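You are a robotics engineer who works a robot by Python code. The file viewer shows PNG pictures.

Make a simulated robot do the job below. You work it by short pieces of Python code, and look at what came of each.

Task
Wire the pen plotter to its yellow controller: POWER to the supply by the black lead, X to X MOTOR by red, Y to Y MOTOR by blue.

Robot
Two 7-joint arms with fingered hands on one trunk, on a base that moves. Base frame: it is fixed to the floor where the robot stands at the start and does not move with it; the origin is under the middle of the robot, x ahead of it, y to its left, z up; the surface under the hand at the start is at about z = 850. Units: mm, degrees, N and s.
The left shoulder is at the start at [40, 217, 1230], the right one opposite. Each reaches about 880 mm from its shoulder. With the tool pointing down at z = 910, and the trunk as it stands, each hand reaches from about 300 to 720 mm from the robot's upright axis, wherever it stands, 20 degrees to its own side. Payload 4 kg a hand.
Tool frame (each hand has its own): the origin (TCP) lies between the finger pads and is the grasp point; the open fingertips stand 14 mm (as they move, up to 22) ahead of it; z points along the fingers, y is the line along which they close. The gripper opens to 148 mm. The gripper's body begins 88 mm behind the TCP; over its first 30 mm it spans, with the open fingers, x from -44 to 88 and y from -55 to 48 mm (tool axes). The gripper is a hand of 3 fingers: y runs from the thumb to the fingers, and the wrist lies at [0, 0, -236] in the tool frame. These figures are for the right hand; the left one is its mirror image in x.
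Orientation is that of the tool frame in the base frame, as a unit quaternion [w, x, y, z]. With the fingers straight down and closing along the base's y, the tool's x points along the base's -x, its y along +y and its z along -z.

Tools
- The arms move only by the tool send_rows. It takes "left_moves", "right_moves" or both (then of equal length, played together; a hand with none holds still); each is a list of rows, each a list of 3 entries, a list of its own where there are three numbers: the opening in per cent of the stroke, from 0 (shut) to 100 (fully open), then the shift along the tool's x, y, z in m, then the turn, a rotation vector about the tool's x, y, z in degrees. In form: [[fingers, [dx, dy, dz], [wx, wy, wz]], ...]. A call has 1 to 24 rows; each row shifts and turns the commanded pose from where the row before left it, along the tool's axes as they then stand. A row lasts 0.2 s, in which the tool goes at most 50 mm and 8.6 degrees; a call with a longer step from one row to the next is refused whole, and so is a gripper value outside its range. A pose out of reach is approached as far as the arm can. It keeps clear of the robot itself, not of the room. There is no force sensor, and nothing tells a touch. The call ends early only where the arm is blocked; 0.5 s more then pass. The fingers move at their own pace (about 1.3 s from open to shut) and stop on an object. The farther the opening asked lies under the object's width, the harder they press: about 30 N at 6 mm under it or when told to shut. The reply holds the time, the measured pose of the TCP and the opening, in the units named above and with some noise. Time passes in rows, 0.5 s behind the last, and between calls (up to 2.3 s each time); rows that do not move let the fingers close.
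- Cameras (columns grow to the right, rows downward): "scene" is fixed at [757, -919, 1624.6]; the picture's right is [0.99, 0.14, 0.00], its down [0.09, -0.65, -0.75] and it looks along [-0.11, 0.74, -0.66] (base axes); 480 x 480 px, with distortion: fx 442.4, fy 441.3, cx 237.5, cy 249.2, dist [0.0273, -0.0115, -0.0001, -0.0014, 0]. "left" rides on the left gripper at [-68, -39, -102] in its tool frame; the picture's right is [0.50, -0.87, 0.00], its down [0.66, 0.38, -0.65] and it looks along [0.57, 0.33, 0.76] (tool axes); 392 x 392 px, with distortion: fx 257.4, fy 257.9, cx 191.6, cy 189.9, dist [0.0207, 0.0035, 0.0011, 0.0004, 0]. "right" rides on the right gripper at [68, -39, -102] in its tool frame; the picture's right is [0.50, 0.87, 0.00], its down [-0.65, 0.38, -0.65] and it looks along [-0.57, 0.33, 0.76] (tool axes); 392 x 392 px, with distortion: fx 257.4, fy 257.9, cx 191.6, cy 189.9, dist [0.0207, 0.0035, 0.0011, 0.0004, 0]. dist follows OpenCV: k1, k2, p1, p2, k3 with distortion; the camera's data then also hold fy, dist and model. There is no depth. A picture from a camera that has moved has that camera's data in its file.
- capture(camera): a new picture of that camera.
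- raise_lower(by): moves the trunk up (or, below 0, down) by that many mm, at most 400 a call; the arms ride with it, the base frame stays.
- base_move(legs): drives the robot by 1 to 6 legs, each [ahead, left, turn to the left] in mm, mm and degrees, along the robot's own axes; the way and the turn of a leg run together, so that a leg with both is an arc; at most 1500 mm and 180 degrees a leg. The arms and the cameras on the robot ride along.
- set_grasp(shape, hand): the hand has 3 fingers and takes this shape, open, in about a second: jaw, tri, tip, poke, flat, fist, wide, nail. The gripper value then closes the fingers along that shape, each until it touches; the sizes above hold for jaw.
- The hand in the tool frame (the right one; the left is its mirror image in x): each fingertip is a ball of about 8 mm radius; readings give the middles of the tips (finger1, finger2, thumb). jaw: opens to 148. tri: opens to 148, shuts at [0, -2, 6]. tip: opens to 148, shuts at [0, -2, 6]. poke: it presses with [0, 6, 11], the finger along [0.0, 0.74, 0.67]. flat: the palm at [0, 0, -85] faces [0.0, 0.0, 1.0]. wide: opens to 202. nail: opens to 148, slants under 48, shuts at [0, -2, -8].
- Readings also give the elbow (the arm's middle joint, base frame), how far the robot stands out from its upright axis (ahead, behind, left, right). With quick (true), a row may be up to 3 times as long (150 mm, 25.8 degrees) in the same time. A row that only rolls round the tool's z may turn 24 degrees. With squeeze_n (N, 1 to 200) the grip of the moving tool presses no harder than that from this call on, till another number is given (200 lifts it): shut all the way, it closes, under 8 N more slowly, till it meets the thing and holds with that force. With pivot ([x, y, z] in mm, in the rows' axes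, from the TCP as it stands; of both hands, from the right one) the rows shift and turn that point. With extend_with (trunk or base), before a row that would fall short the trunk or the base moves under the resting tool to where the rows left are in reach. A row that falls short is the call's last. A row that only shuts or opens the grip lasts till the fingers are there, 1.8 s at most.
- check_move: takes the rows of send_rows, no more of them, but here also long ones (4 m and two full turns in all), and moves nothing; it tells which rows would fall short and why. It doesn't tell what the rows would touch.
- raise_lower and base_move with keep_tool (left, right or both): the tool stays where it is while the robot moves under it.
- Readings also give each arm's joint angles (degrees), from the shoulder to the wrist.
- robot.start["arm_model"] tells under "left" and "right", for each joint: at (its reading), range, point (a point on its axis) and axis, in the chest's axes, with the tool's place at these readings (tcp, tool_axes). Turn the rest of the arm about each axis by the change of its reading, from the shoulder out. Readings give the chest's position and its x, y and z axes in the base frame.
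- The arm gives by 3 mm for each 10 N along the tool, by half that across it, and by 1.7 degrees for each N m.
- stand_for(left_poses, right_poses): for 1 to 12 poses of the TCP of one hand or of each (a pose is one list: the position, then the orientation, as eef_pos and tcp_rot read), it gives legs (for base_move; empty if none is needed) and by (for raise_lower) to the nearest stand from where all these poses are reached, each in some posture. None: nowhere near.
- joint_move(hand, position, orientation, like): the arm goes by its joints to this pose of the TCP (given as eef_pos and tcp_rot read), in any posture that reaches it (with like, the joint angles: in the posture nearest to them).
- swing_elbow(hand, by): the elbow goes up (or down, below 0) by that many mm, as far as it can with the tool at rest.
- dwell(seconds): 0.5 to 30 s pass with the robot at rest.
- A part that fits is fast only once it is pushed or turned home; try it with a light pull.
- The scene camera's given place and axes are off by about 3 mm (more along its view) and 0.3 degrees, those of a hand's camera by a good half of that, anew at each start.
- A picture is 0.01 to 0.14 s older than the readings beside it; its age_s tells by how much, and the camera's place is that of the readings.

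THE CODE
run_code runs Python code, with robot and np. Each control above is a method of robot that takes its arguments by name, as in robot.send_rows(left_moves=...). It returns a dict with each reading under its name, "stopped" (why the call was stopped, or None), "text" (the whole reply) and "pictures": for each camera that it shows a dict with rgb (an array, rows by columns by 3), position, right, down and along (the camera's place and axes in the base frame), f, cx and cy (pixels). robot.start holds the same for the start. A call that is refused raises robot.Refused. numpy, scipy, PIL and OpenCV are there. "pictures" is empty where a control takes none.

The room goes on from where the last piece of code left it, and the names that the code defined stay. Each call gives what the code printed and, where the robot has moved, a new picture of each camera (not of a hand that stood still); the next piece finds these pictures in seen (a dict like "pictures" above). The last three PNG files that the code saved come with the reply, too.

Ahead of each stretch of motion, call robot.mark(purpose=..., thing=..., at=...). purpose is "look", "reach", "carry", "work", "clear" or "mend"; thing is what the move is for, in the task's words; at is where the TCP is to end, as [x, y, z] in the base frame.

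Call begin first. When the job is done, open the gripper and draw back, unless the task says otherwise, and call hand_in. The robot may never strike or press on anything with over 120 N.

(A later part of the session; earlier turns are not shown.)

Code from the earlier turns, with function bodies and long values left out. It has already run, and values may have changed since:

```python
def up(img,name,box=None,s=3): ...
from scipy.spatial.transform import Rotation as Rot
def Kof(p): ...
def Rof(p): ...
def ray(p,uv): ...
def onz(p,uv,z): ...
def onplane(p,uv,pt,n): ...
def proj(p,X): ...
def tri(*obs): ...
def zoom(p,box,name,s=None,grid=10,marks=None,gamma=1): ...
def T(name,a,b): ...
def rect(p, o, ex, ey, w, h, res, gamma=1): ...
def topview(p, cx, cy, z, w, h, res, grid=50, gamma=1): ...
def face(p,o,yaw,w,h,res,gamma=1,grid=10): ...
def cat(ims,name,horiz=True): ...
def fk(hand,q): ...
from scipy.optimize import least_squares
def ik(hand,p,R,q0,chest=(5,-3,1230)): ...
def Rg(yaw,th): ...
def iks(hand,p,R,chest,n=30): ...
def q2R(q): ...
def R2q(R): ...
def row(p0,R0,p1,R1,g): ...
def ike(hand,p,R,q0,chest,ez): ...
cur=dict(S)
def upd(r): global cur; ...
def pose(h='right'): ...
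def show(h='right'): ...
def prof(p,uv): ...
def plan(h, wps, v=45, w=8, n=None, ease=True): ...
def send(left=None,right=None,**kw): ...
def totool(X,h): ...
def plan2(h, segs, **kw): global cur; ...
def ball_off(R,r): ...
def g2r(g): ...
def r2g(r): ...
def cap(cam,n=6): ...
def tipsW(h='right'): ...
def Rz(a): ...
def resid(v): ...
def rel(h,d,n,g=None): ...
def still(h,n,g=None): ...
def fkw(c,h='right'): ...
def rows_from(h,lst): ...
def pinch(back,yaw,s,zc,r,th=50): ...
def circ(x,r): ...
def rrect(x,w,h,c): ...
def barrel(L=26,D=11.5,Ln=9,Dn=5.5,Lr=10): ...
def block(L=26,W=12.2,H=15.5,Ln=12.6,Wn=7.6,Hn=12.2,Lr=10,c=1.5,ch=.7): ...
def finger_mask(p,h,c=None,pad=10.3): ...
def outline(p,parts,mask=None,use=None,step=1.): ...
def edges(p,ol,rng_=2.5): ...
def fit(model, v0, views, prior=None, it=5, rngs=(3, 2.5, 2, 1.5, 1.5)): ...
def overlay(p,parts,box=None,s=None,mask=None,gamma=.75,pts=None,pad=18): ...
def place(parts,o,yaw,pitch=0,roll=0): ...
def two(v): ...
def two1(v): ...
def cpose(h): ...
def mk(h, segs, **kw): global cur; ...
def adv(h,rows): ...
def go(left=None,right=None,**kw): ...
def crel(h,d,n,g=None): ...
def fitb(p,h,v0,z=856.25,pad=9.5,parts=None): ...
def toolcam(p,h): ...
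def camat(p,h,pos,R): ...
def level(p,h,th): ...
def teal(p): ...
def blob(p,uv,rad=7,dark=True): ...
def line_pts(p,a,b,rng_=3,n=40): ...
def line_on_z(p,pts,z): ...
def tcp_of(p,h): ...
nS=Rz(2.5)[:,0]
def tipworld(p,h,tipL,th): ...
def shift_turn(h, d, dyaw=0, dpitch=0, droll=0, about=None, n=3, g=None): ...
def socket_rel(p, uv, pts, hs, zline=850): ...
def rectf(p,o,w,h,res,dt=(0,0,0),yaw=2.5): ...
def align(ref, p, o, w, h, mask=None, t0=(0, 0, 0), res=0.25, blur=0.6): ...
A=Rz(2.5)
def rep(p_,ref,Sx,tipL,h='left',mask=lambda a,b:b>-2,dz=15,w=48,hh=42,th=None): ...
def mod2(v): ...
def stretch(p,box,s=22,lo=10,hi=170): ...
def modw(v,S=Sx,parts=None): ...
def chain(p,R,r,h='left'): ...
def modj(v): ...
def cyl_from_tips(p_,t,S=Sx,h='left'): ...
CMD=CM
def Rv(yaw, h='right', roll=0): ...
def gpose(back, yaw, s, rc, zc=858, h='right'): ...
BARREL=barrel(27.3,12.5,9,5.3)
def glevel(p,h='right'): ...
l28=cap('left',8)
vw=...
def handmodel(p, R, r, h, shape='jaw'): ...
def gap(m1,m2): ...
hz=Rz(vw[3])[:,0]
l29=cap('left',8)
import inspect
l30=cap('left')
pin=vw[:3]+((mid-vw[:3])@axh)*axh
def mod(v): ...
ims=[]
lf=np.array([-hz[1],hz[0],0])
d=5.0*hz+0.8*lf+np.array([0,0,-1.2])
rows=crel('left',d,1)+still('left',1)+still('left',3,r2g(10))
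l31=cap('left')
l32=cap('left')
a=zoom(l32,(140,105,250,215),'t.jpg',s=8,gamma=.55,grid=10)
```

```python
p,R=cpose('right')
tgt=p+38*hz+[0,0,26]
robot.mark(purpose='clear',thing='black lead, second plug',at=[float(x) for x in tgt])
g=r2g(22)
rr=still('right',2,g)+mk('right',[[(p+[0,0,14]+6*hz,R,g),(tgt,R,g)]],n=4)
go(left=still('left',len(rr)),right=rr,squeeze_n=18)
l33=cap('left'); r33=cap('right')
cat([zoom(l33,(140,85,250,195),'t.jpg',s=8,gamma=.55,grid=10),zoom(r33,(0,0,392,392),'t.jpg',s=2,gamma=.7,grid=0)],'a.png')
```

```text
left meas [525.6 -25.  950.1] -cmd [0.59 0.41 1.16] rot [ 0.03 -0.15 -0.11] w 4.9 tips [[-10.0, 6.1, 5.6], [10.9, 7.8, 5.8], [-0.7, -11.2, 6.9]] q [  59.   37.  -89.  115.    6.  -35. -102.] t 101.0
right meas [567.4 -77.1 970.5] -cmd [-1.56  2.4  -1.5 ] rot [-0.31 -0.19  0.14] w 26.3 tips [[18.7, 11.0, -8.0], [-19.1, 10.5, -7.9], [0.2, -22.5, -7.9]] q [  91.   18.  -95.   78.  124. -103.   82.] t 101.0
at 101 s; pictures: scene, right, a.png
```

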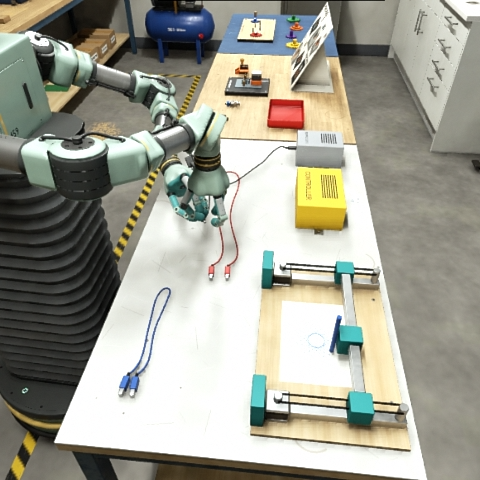

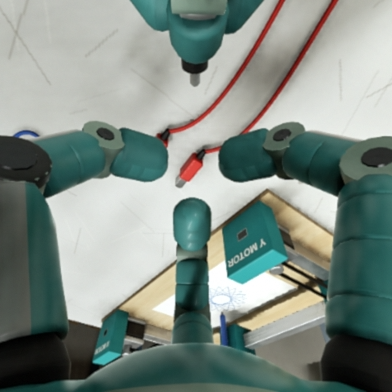

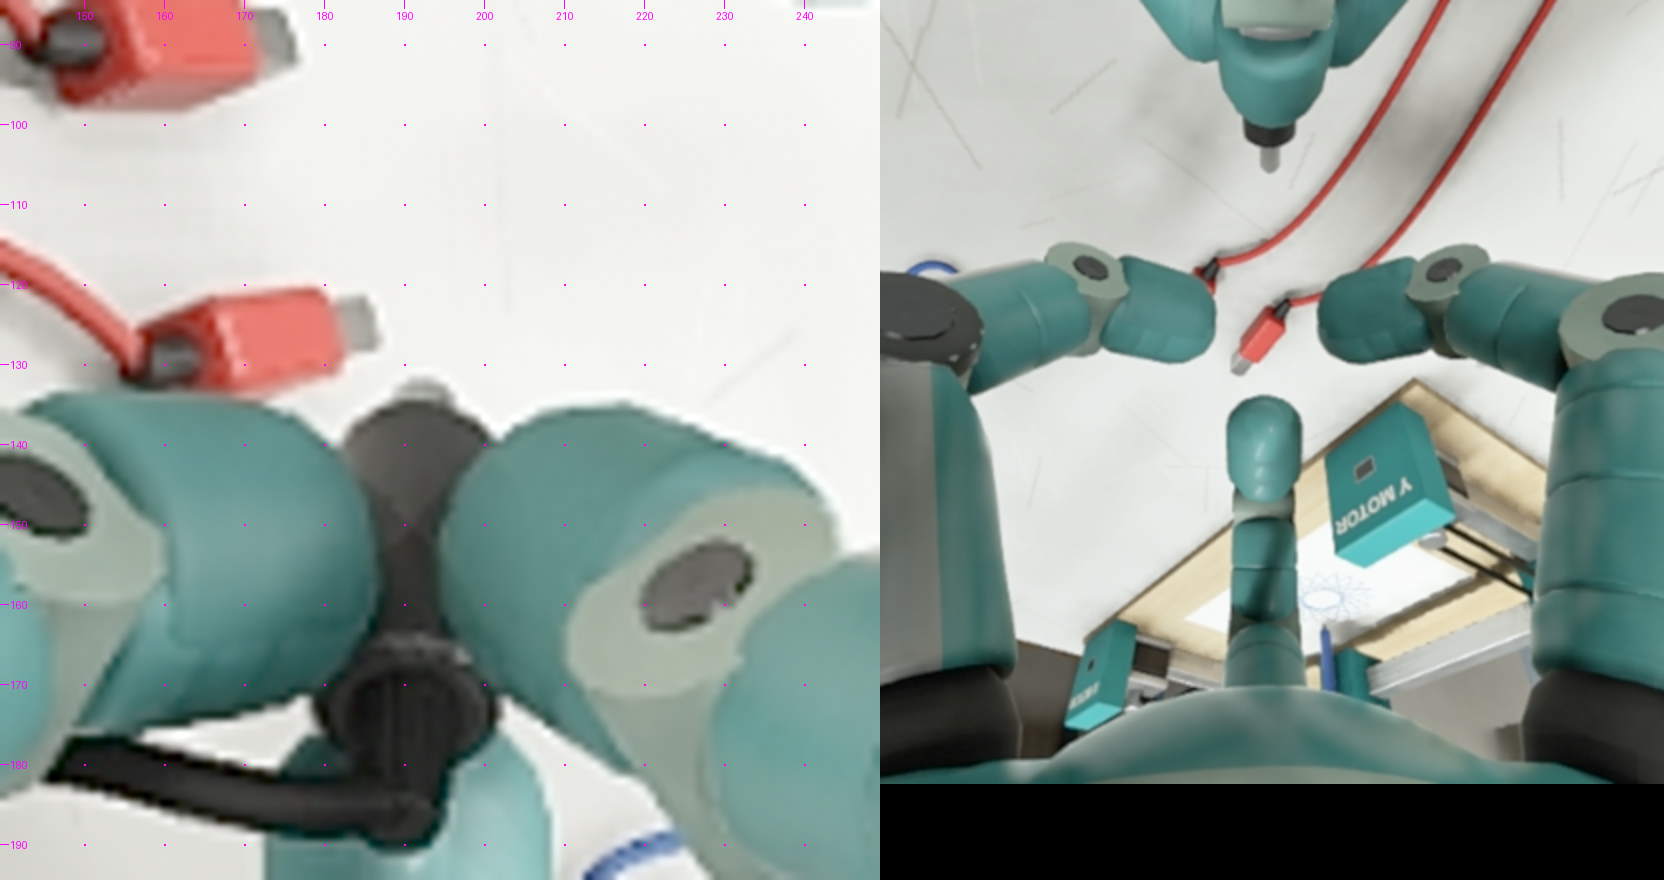

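```python
tl,Rl=tcp_of(l33,'left'); print(tl, tcp_of(r33,'right')[0])
mod=lambda v: place(BARREL,v[:3],v[3],v[4])
st=[*(tl+Rl@[0,0,-1.5]),-51,-15]
v1,sd,e=fit(mod,st,[(l33,teal(l33),None)],prior=[3,3,3,15,15]); print(v1,sd,e)
v2,sd,e=fit(mod,v1,[(l33,teal(l33),None),(r33,teal(r33),[0,1])],prior=[3,3,3,15,15]); print(v2,sd,e)
for v in (v1,v2):
    ax=Rot.from_euler('ZY',[v[3],-v[4]],degrees=True).as_matrix()[:,0]
    print('back tool',Rl.T@(v[:3]-tl),'axis tool',Rl.T@ax,'tip tool',Rl.T@(v[:3]+36.3*ax-tl))
cat([overlay(l33,mod(v2),box=(160,120,225,200),s=10,gamma=.55),overlay(r33,mod(v2),box=(165,20,230,100),s=10,gamma=.55)],'a.png')
```

```text
[526.2  -24.24 948.78] [567.87 -76.86 971.2 ]
[528.76 -22.7  948.97 -55.36 -17.51] [1.04 2.44 1.85 3.03 1.33] (16, 0.1794188413199182)
[524.06 -24.05 947.44 -48.17 -13.48] [0.23 0.25 0.33 0.59 0.72] (77, 0.5692542966315062)
back tool [-2.96 -0.32  0.33] axis tool [ 0.07 -0.01  1.  ] tip tool [-0.35 -0.85 36.53]
back tool [ 1.54  1.73 -0.99] axis tool [-0.05 -0.09  1.  ] tip tool [-0.22 -1.37 35.13]
at 101 s; pictures: a.png
```

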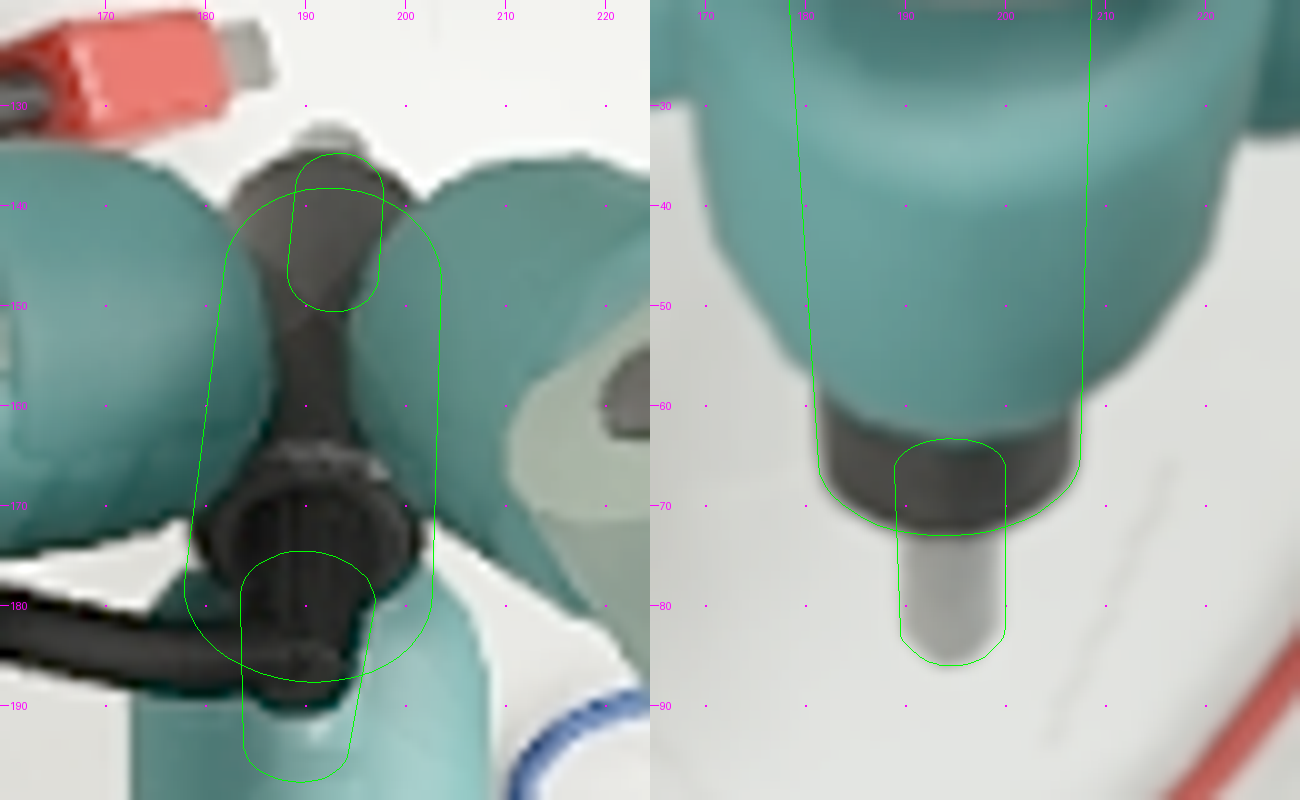

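```python
lt=toolcam(l33,'left')
# right camera in the left tool frame
def incam(p,t,R,dt=(0,0,0)):
    q=dict(p); q['position']=R.T@(np.array(p['position'])-t)+dt
    for k in('right','down','along'): q[k]=R.T@np.array(p[k])
    return q
rt=incam(r33,tl,Rl)
T=np.array(cur['left_fingertips']); print(T)
def axis(v): a=np.array([np.tan(np.radians(v[3])),np.tan(np.radians(v[4])),1]); return a/np.linalg.norm(a)
def modt(v,D=12.0):
    a=axis(v); b=np.cross([0,1,0],a); b/=np.linalg.norm(b); M=np.array([a,b,np.cross(a,b)]).T
    return [np.array(v[:3])+X@M.T for X in barrel(27.3,D,9,5.3)]
def f(v):
    a=axis(v); b=np.array(v[:3]); o=[]
    o+=list((proj(lt,[b])[0]-[190.3,173.2])/.5)+list((proj(lt,[b+27.3*a])[0]-[191.8,142.2])/.6)+list((proj(lt,[b+36*a])[0]-[192.4,135.2])/.6)
    q=dict(rt); q['position']=rt['position']+v[5:8]
    o+=list((proj(q,[b+36*a])[0]-[194.6,82.3])/.6)+list((proj(q,[b+27.3*a])[0]-[194.4,65.5])/.8)
    c=b+a*(6.1-b[2])/a[2]; o+=list((c[:2]-[0.6,0.9])/.7)+list(v[5:8]/1.2)
    return np.array(o)
r=least_squares(f,[0,0,3,0,0,0,0,0]); v=r.x; print(v,r.fun.round(1),np.sqrt(np.diag(np.linalg.inv(r.jac.T@r.jac))))
q=dict(rt); q['position']=rt['position']+v[5:8]
cat([overlay(lt,modt(v),box=(160,120,225,200),s=10,gamma=.55),overlay(q,modt(v),box=(165,20,230,100),s=10,gamma=.55)],'a.png')
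print('tip',v[:3]+36.3*axis(v))
```

```text
[[-10.    6.1   5.6]
 [ 10.9   7.8   5.8]
 [ -0.7 -11.2   6.9]]
[ 0.14  0.91  2.1  -1.79 -2.98 -0.85 -1.54  2.27] [-0.   0.2  0.1  1.2 -0.2 -0.6  0.   0.   0.2  0.7 -0.8 -0.3 -0.7 -1.3
  1.9] [0.52 0.36 0.81 0.71 0.66 0.51 1.02 0.83]
tip [-0.99 -0.98 38.34]
at 101 s; pictures: a.png
```

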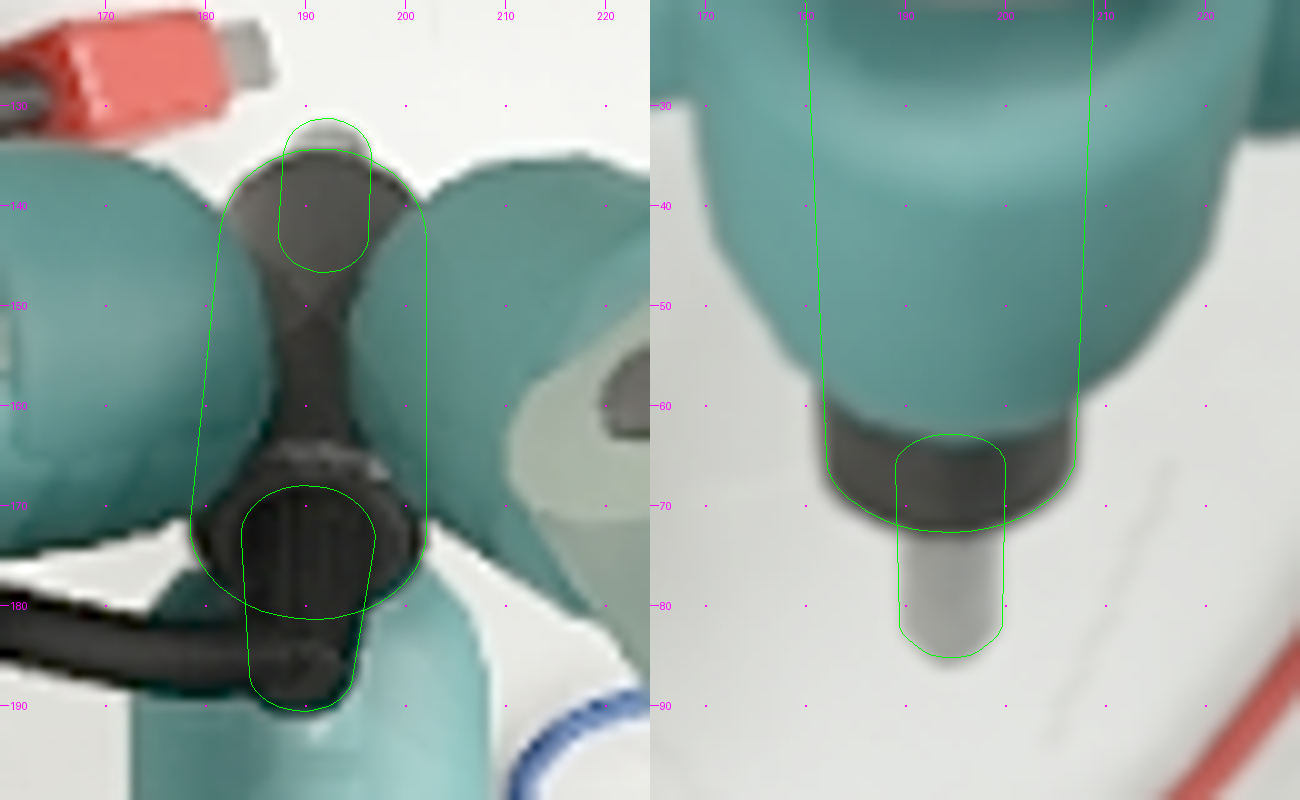

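```python
vt=v.copy(); tipT=vt[:3]+36.3*axis(vt); axT=axis(vt)
POW=np.array([769.4,228.9,888.5])
RI=Rg(0.7,79.5)
print('plug dir',RI@axT, np.degrees(np.arctan2((RI@axT)[1],(RI@axT)[0])),np.degrees(np.arcsin((RI@axT)[2])))
p1=POW-50*nS+[0,0,14]-RI@tipT; print(p1)
p0,R0=cpose('left')
pm=np.array([570,110,950.])
rows=mk('left',[[(pm,Rg(-24,74),None),(p1,RI,None)]])
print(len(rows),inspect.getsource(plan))
print(robot.check_move(left_moves=rows)['text'])
mR=handmodel(*pose('right'),22,'right','nail')
p,R=cpose('left')
for g_,d_,w_ in rows:
    p=p+R@np.array(d_)*1000; R=R@Rot.from_rotvec(np.radians(w_)).as_matrix(); print(p,gap(handmodel(p,R,12,'left'),mR)[:1], 'tip',p+R@tipT)
```

```text
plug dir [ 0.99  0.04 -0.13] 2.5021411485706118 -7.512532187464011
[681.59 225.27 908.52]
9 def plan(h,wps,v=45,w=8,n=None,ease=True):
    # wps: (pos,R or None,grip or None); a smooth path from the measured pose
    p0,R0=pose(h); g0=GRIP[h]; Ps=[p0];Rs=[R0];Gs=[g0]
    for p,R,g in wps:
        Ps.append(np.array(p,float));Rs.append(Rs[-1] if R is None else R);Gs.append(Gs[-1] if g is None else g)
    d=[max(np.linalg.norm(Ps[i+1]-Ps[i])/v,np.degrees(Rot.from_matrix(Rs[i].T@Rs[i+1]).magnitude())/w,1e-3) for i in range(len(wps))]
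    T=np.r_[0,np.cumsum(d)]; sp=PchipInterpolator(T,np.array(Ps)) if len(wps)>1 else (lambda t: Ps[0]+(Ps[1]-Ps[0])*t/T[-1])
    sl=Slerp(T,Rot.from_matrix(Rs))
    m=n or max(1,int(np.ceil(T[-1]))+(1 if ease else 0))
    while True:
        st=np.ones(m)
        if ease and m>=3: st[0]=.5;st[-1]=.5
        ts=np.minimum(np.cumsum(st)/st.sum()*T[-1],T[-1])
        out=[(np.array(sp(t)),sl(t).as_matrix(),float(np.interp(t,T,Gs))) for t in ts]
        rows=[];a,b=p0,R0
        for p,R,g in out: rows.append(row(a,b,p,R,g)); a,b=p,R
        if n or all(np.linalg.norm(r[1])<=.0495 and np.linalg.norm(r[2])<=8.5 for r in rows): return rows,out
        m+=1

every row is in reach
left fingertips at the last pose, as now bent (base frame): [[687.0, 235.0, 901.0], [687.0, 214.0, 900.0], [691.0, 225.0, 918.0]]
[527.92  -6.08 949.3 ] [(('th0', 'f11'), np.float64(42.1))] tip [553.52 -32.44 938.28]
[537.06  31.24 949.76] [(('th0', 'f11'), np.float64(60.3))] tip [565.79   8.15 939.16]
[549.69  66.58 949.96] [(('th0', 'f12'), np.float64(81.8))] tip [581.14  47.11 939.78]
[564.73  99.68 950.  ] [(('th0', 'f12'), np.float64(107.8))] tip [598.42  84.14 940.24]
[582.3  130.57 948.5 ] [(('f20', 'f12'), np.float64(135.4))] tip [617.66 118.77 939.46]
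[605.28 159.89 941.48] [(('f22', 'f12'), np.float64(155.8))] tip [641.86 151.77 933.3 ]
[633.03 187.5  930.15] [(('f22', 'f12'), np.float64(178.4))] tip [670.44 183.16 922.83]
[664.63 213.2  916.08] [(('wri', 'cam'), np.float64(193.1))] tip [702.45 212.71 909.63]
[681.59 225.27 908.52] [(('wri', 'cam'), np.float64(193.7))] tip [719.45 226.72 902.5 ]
at 101 s; pictures: scene
```

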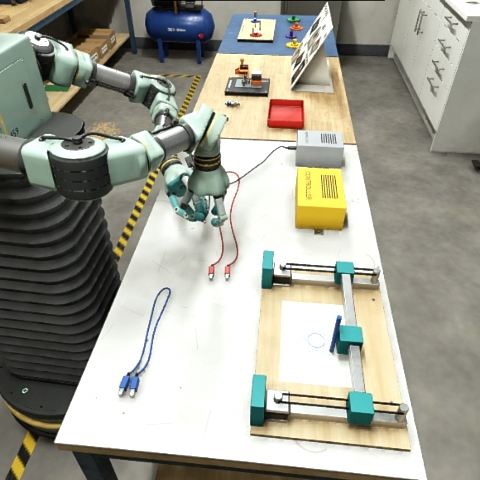

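```python
robot.mark(purpose='carry',thing='black lead to POWER',at=[float(x) for x in p1])
go(left=rows,squeeze_n=18)
l34=cap('left'); s34=cap('scene')
cat([zoom(l34,(0,0,392,392),'t.jpg',s=2,gamma=.8,grid=0,marks=proj(l34,[POW])),zoom(s34,(150,110,350,260),'t.jpg',s=5,grid=0)],'a.png')
face(l34,POW+[0,-30,0],2.5,160,90,.12).save('b.png')
```

```text
left meas [681.4 224.2 908.9] -cmd [-0.19 -1.07  0.38] rot [-0.12  0.12 -0.17] w 4.8 tips [[-10.0, 6.1, 5.6], [10.1, 7.1, 5.7], [-0.7, -11.2, 6.9]] q [ 41.  37. -65.  93. -15. -58. -75.] t 103.4
at 103 s; pictures: scene, left, a.png, b.png
```

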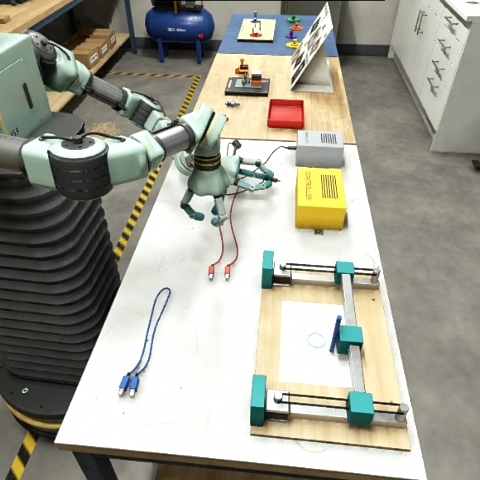

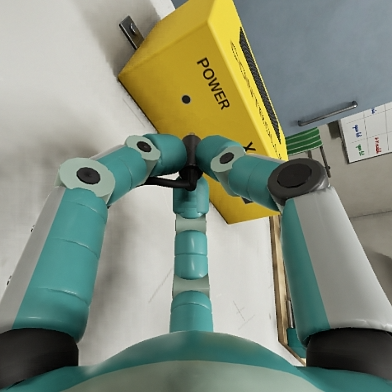

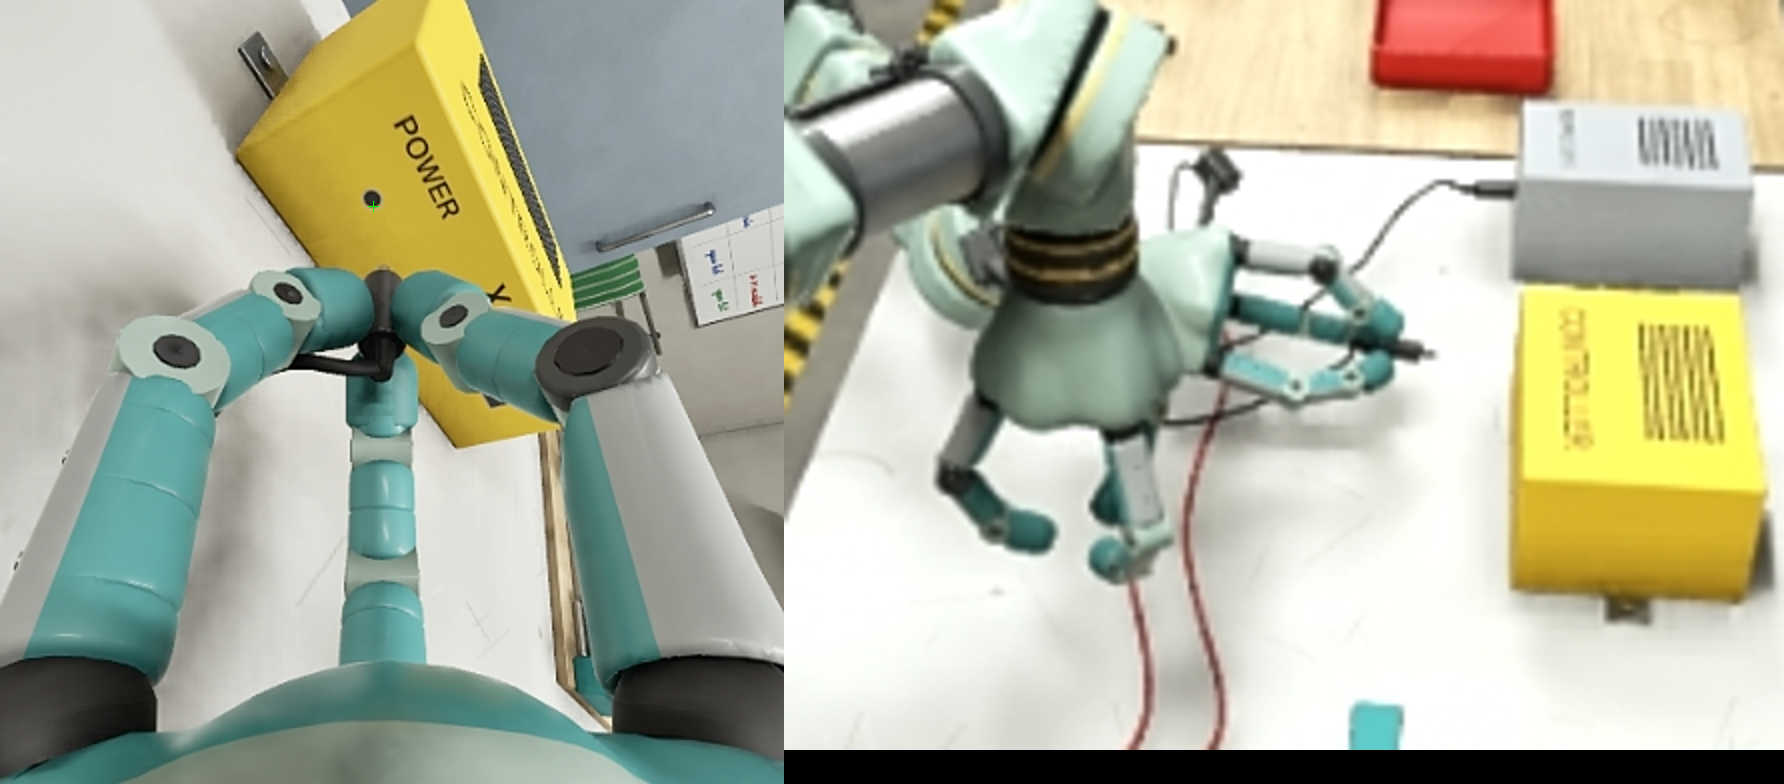

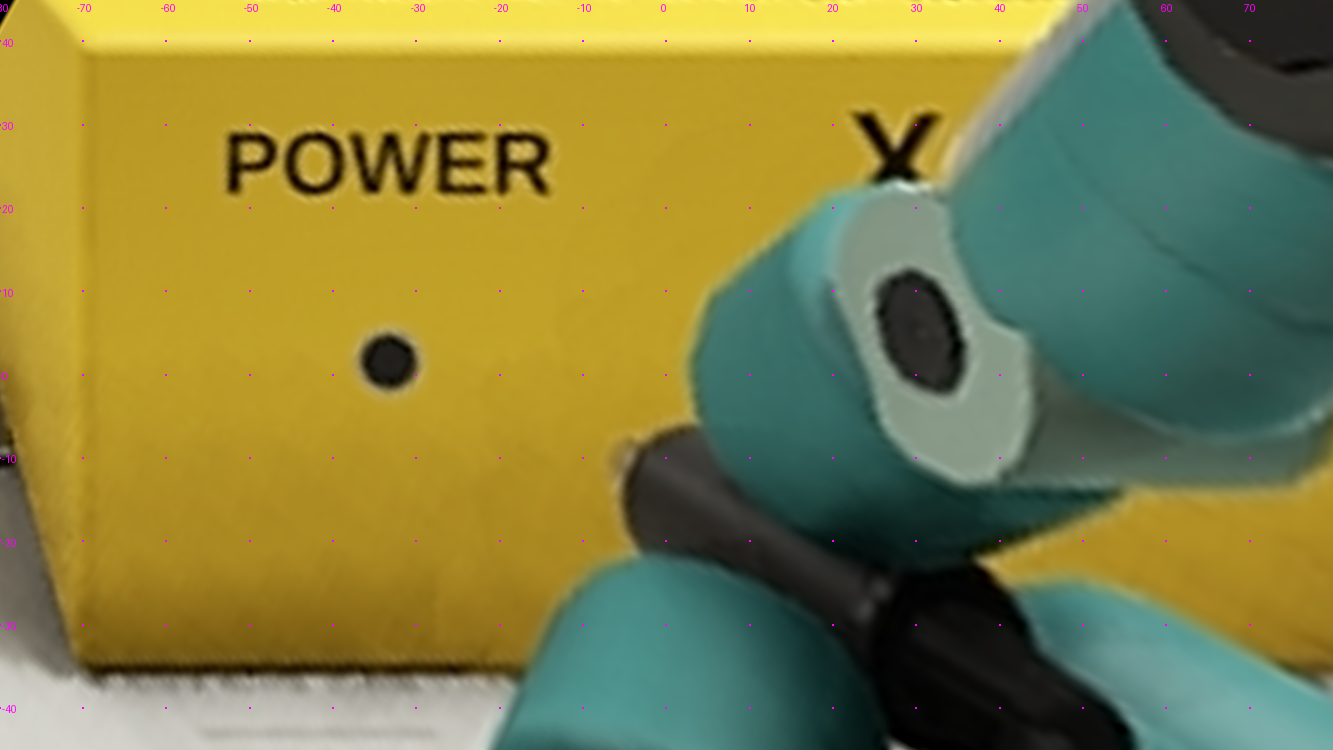

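```python
u34,_=blob(l34,(186,99.3),rad=7); print(u34)
for z in (887.5,888.3,889): print(onz(l34,u34,z))
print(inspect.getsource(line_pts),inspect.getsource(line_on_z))
# which earlier pictures show POWER
for k in [k for k in globals() if k[0] in 'lr' and k[1:].isdigit()]:
    p=globals()[k]
    if not isinstance(p,dict) or 'rgb' not in p: continue
    d=POW-p['position']; 
    if d@p['along']>50:
        u=proj(p,[POW])[0]
        if 5<u[0]<387 and 5<u[1]<387 and (d@p['along'])/np.linalg.norm(d)>.65: print(k,u.round(),np.round(p['position']),round(np.linalg.norm(d)))
cat([zoom(l33,(160,120,225,200),'t.jpg',s=10,gamma=.55),zoom(l34,(160,120,225,200),'t.jpg',s=10,gamma=.55)],'a.png')
```

```text
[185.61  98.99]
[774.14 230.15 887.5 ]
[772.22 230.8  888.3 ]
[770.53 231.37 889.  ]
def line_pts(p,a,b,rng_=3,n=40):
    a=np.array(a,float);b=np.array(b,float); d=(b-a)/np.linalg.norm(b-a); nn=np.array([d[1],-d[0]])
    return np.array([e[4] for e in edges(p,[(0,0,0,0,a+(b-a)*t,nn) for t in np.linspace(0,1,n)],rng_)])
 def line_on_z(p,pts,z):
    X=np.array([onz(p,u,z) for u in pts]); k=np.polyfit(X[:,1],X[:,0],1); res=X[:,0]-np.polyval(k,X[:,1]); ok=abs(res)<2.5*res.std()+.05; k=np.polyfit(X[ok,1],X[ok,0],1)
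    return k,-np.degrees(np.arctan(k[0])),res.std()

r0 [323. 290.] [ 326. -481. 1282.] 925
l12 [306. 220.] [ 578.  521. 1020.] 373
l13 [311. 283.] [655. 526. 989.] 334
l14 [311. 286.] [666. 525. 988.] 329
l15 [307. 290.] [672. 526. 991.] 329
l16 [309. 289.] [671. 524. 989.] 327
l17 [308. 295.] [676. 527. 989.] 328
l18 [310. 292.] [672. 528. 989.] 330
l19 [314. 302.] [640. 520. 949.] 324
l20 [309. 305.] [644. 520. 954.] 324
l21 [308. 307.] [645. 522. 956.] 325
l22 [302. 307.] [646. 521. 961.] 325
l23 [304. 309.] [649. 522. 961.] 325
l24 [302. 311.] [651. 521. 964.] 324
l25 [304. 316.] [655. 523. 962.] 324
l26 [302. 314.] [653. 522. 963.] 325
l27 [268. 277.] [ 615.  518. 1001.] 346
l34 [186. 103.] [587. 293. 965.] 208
at 103 s; pictures: a.png
```

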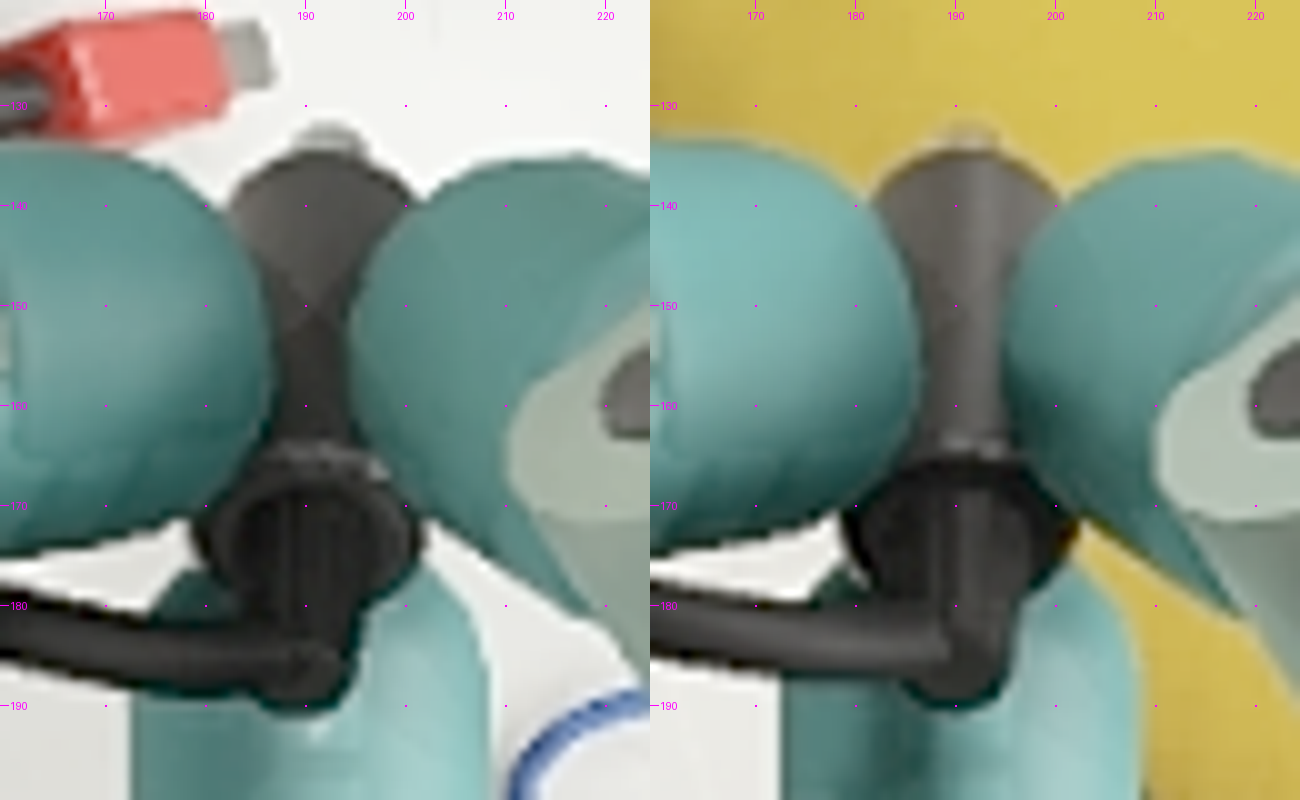

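```python
POW=np.array([772.2,230.8,888.3]); tipT=tipT+[-.2,.35,0]
p2=POW-10*nS-RI@tipT+[0,.5,-.3]
robot.mark(purpose='carry',thing='black lead to POWER',at=[float(x) for x in p2])
go(left=mk('left',[[(p2,RI,None)]],n=3))
l35=cap('left',10)
u=proj(l35,[POW])[0]; print(u)
zoom(l35,(160,100,225,165),'a.png',s=14,gamma=.7,marks=[u,proj(toolcam(l35,'left'),[tipT])[0]])
u35,_=blob(l35,u,rad=7); print(u35,tri((l34,u34),(l35,u35)),onz(l35,u35,888.3),tcp_of(l35,'left')[0])
```

```text
left meas [726.2 229.9 894.5] -cmd [1.78 0.69 0.14] rot [-0.12  0.12 -0.17] w 5.1 tips [[-10.0, 6.1, 5.6], [10.1, 7.1, 5.7], [-0.7, -11.2, 6.9]] q [ 44.  33. -66.  80. -19. -49. -73.] t 105.2
[198.3  128.78]
[198.08 130.81] (array([764.1 , 233.54, 891.35]), [0.3, 0.3]) [770.28 230.51 888.3 ] [725.27 231.73 892.86]
at 105 s; pictures: scene, left, a.png
```

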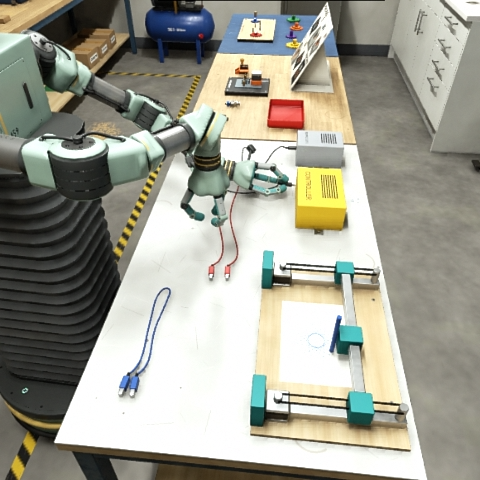

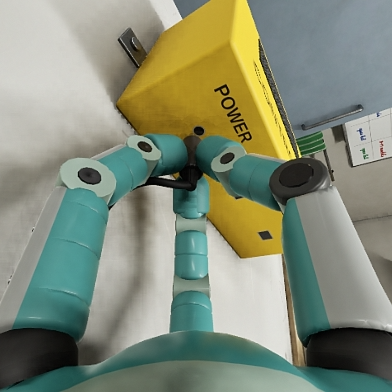

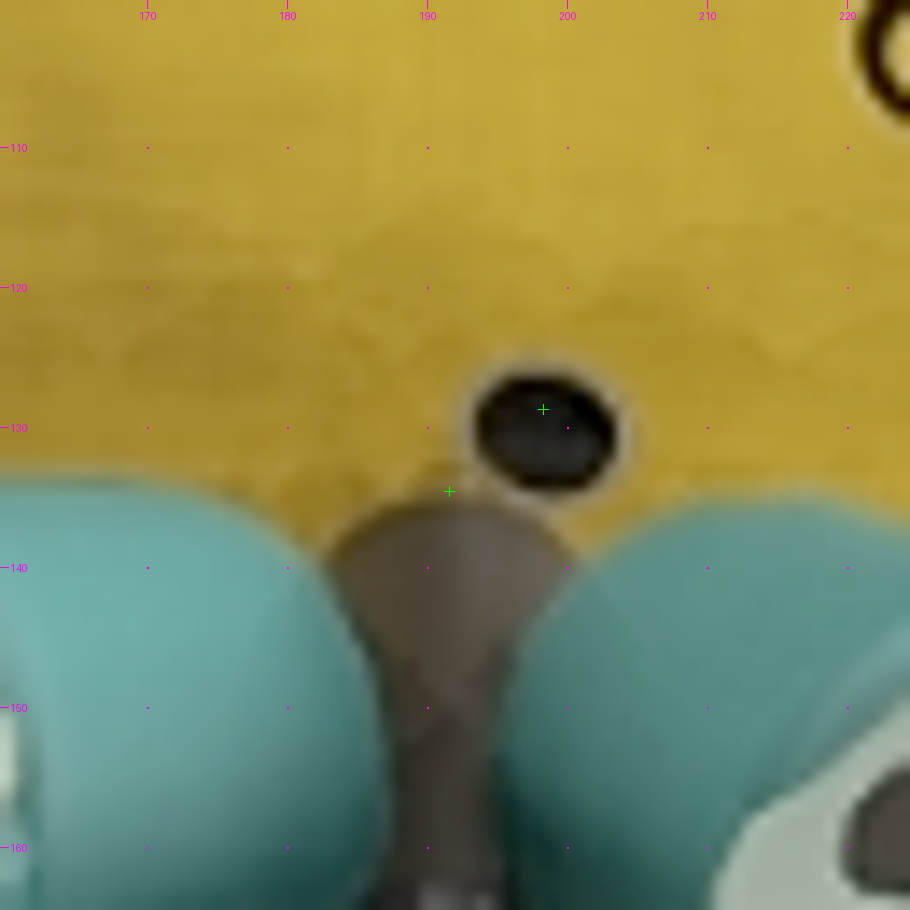

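```python
s35=cap('scene',24)
t35,R35=tcp_of(l35,'left')
front=t35+R35@(tipT-9*axT); tip=t35+R35@tipT; print(front,tip,tcp_of(l34,'left')[0])
ey=A[:,1]
Pk=np.array([770.3,230.5,888.3])
mk_=[front,tip,Pk]+[Pk+ey*a+[0,0,b] for a in (36,-159) for b in (-38.3,38)]
zoom(s35,(278,160,318,235),'a.png',s=16,gamma=.9,marks=proj(s35,mk_),grid=5); print(proj(s35,mk_))
face(l35,Pk-60*ey,2.5,230,100,.14).save('b.png')
```

```text
[754.15 232.98 887.72] [763.07 233.37 886.56] [681.38 225.96 908.25]
[[291.02 183.23]
 [293.94 183.72]
 [296.35 183.93]
 [295.28 188.  ]
 [297.47 166.8 ]
 [295.08 226.31]
 [297.52 204.18]]
at 105 s; pictures: a.png, b.png
```

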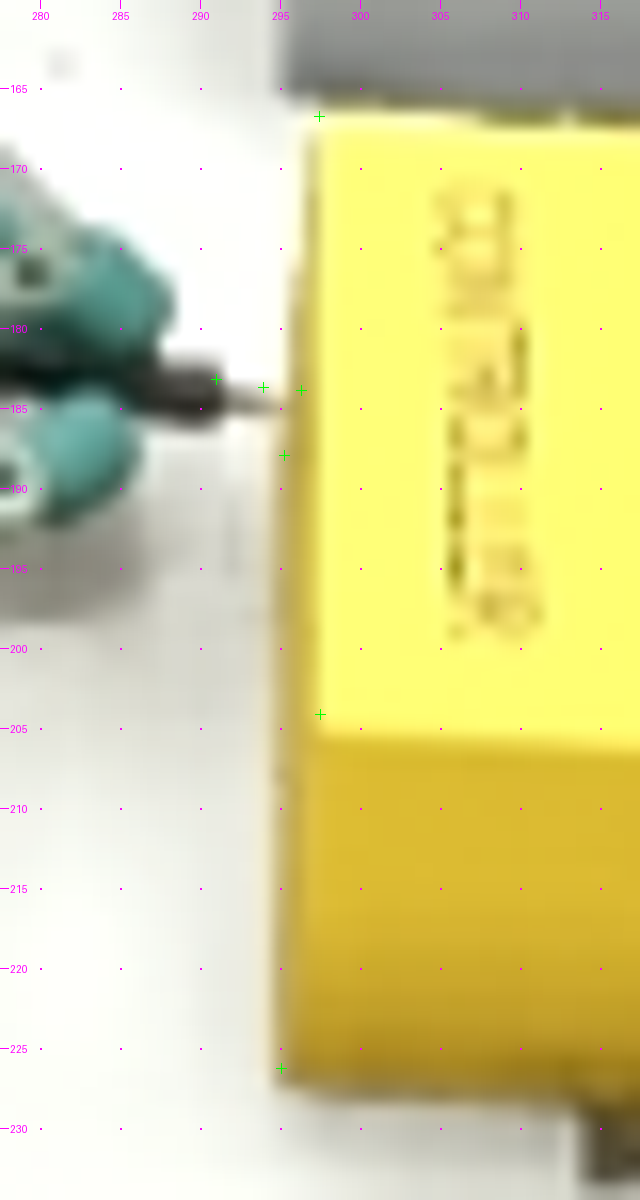

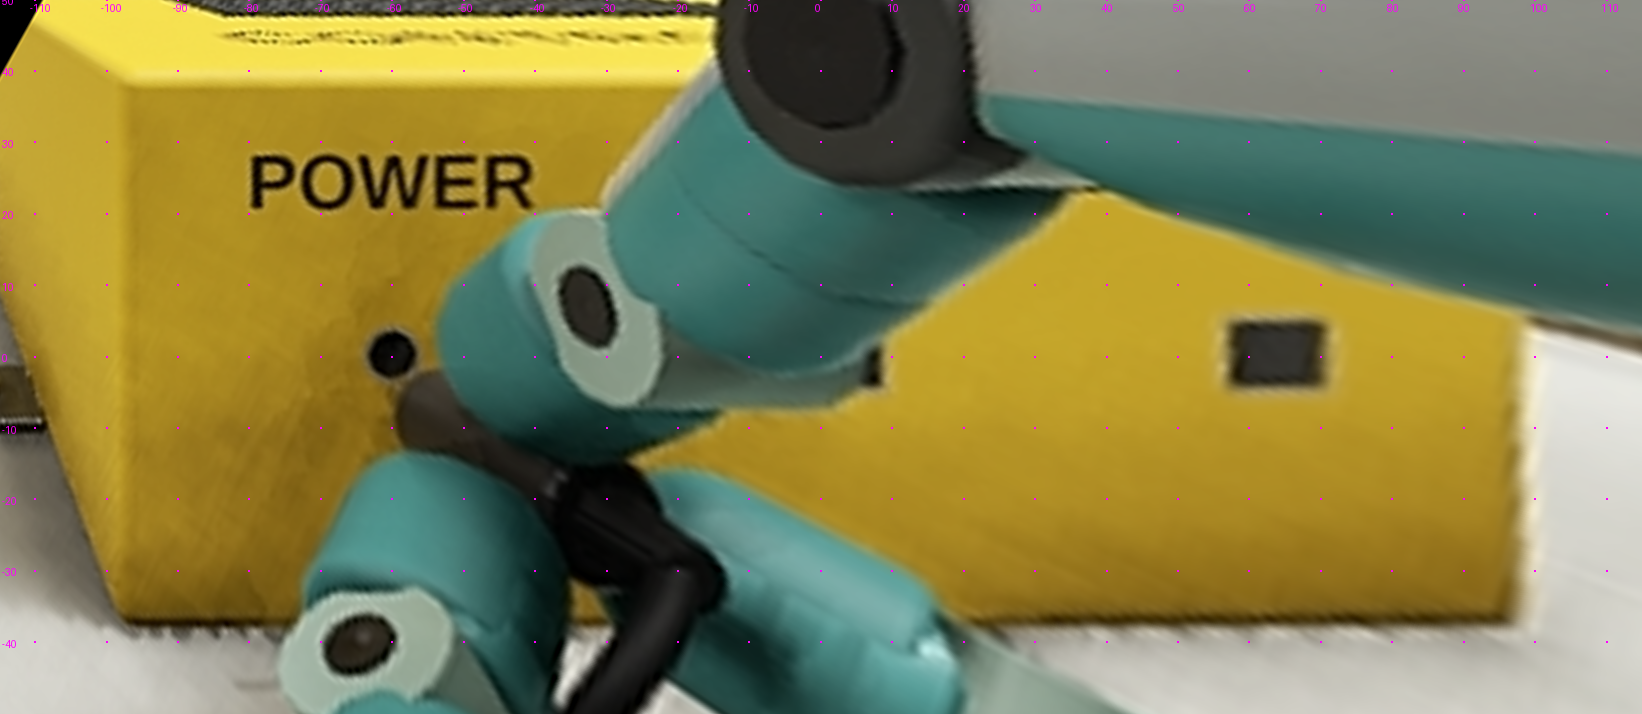

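```python
PS=onplane(l35,u35,[769.1,231,888.8],nS); print(PS,A.T@(PS-tip))
o=A.T@(PS-tip)
p,R=cpose('left')
robot.mark(purpose='work',thing='black plug into POWER',at=[float(x) for x in p+A@(o+[3,0,0])])
rows=crel('left',A@[2,o[1],o[2]+.2],1)+still('left',1)+crel('left',A@[o[0]+1,0,-.2],2)
go(left=rows,squeeze_n=18)
l36=cap('left',10); s36=cap('scene',16)
mskP=lambda a,b:(a<8)|((b>3)&(a<20))
def repP(p_,ref=l35,S=PS,tipT_=None,h='left',dz=15,w=56,hh=46,mask=mskP,off=0):
    t,c=align(ref,p_,S+[0,0,dz]+off*A[:,1],w,hh,mask); tp,R_=tcp_of(p_,h); o=A.T@(S-t-tp-R_@(tipT if tipT_ is None else tipT_))
    print('shift',t,round(c,3),'socket from the tip as held (in,left,up)',o); return t,o
repP(l36,mask=lambda a,b:((a<-6)&(b>-20))|((b>4)&(a<12)))
cat([zoom(l35,(160,110,225,200),'t.jpg',s=9,gamma=.6),zoom(l36,(160,110,225,200),'t.jpg',s=9,gamma=.6),zoom(s36,(270,160,310,210),'t.jpg',s=16,grid=5)],'a.png')
```

```text
[769.1  231.09 888.82] [ 5.92 -2.54  2.26]
left meas [731.4 226.9 897.2] -cmd [-2.04 -0.16  0.57] rot [-0.05 -0.06 -0.  ] w 5.0 tips [[-10.0, 6.1, 5.6], [11.5, 7.3, 6.4], [-0.5, -12.1, 6.4]] q [ 45.  32. -66.  79. -19. -49. -74.] t 106.6
shift [-0.9   1.91  0.42] 0.987 socket from the tip as held (in,left,up) [ 0.56  1.38 -1.39]
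at 107 s; pictures: scene, left, a.png
```

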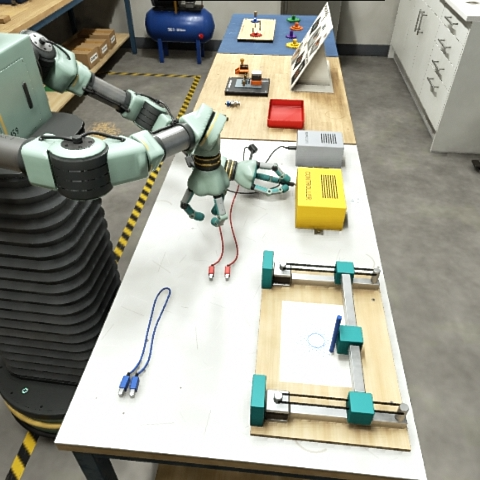

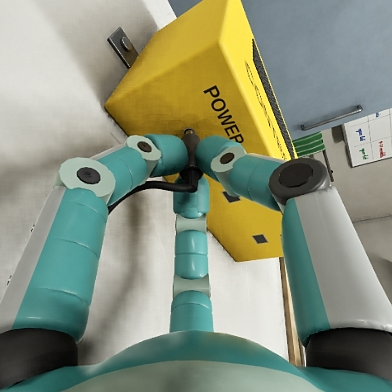

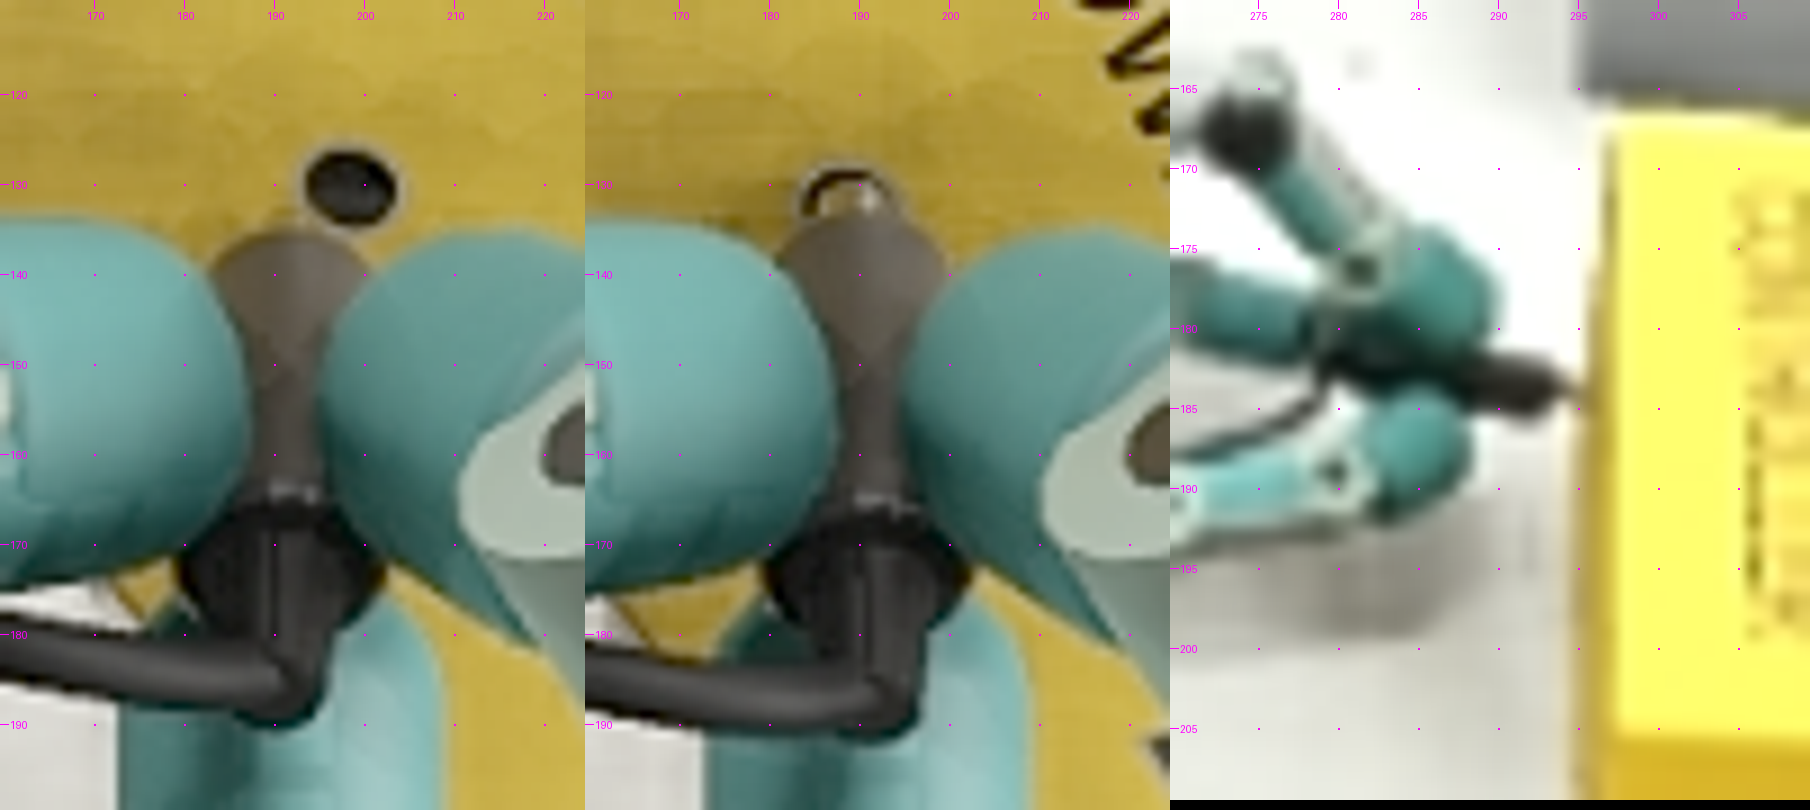

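```python
rows=crel('left',A@[1.6,1.4,-5.4],2)+crel('left',A@[4.5,0,-.2],2)
go(left=rows,squeeze_n=20)
l37=cap('left',10); s37=cap('scene',16)
MP=lambda a,b:((a<-8)&(b>-20))|((b>4)&(a<6))
t,o=repP(l37,mask=MP)
tp,R_=tcp_of(l37,'left'); print('chuck from socket',A.T@(tp+t+R_@[.1,.7,6.1]-PS))
cat([zoom(l37,(150,100,235,200),'t.jpg',s=8,gamma=.6),zoom(s37,(270,160,310,210),'t.jpg',s=16,grid=5)],'a.png')
```

```text
left meas [735.7 228.6 892.3] -cmd [-3.77 -0.13  1.27] rot [ 0.12 -0.22 -0.08] w 6.3 tips [[-10.0, 6.1, 5.6], [11.5, 7.3, 6.4], [-0.5, -9.9, 4.9]] q [ 45.  31. -66.  76. -21. -47. -72.] t 108.1
shift [-1.98  1.19  1.  ] 0.986 socket from the tip as held (in,left,up) [-3.61  0.61  3.54]
chuck from socket [-28.38  -0.94   0.84]
at 108 s; pictures: scene, left, a.png
```

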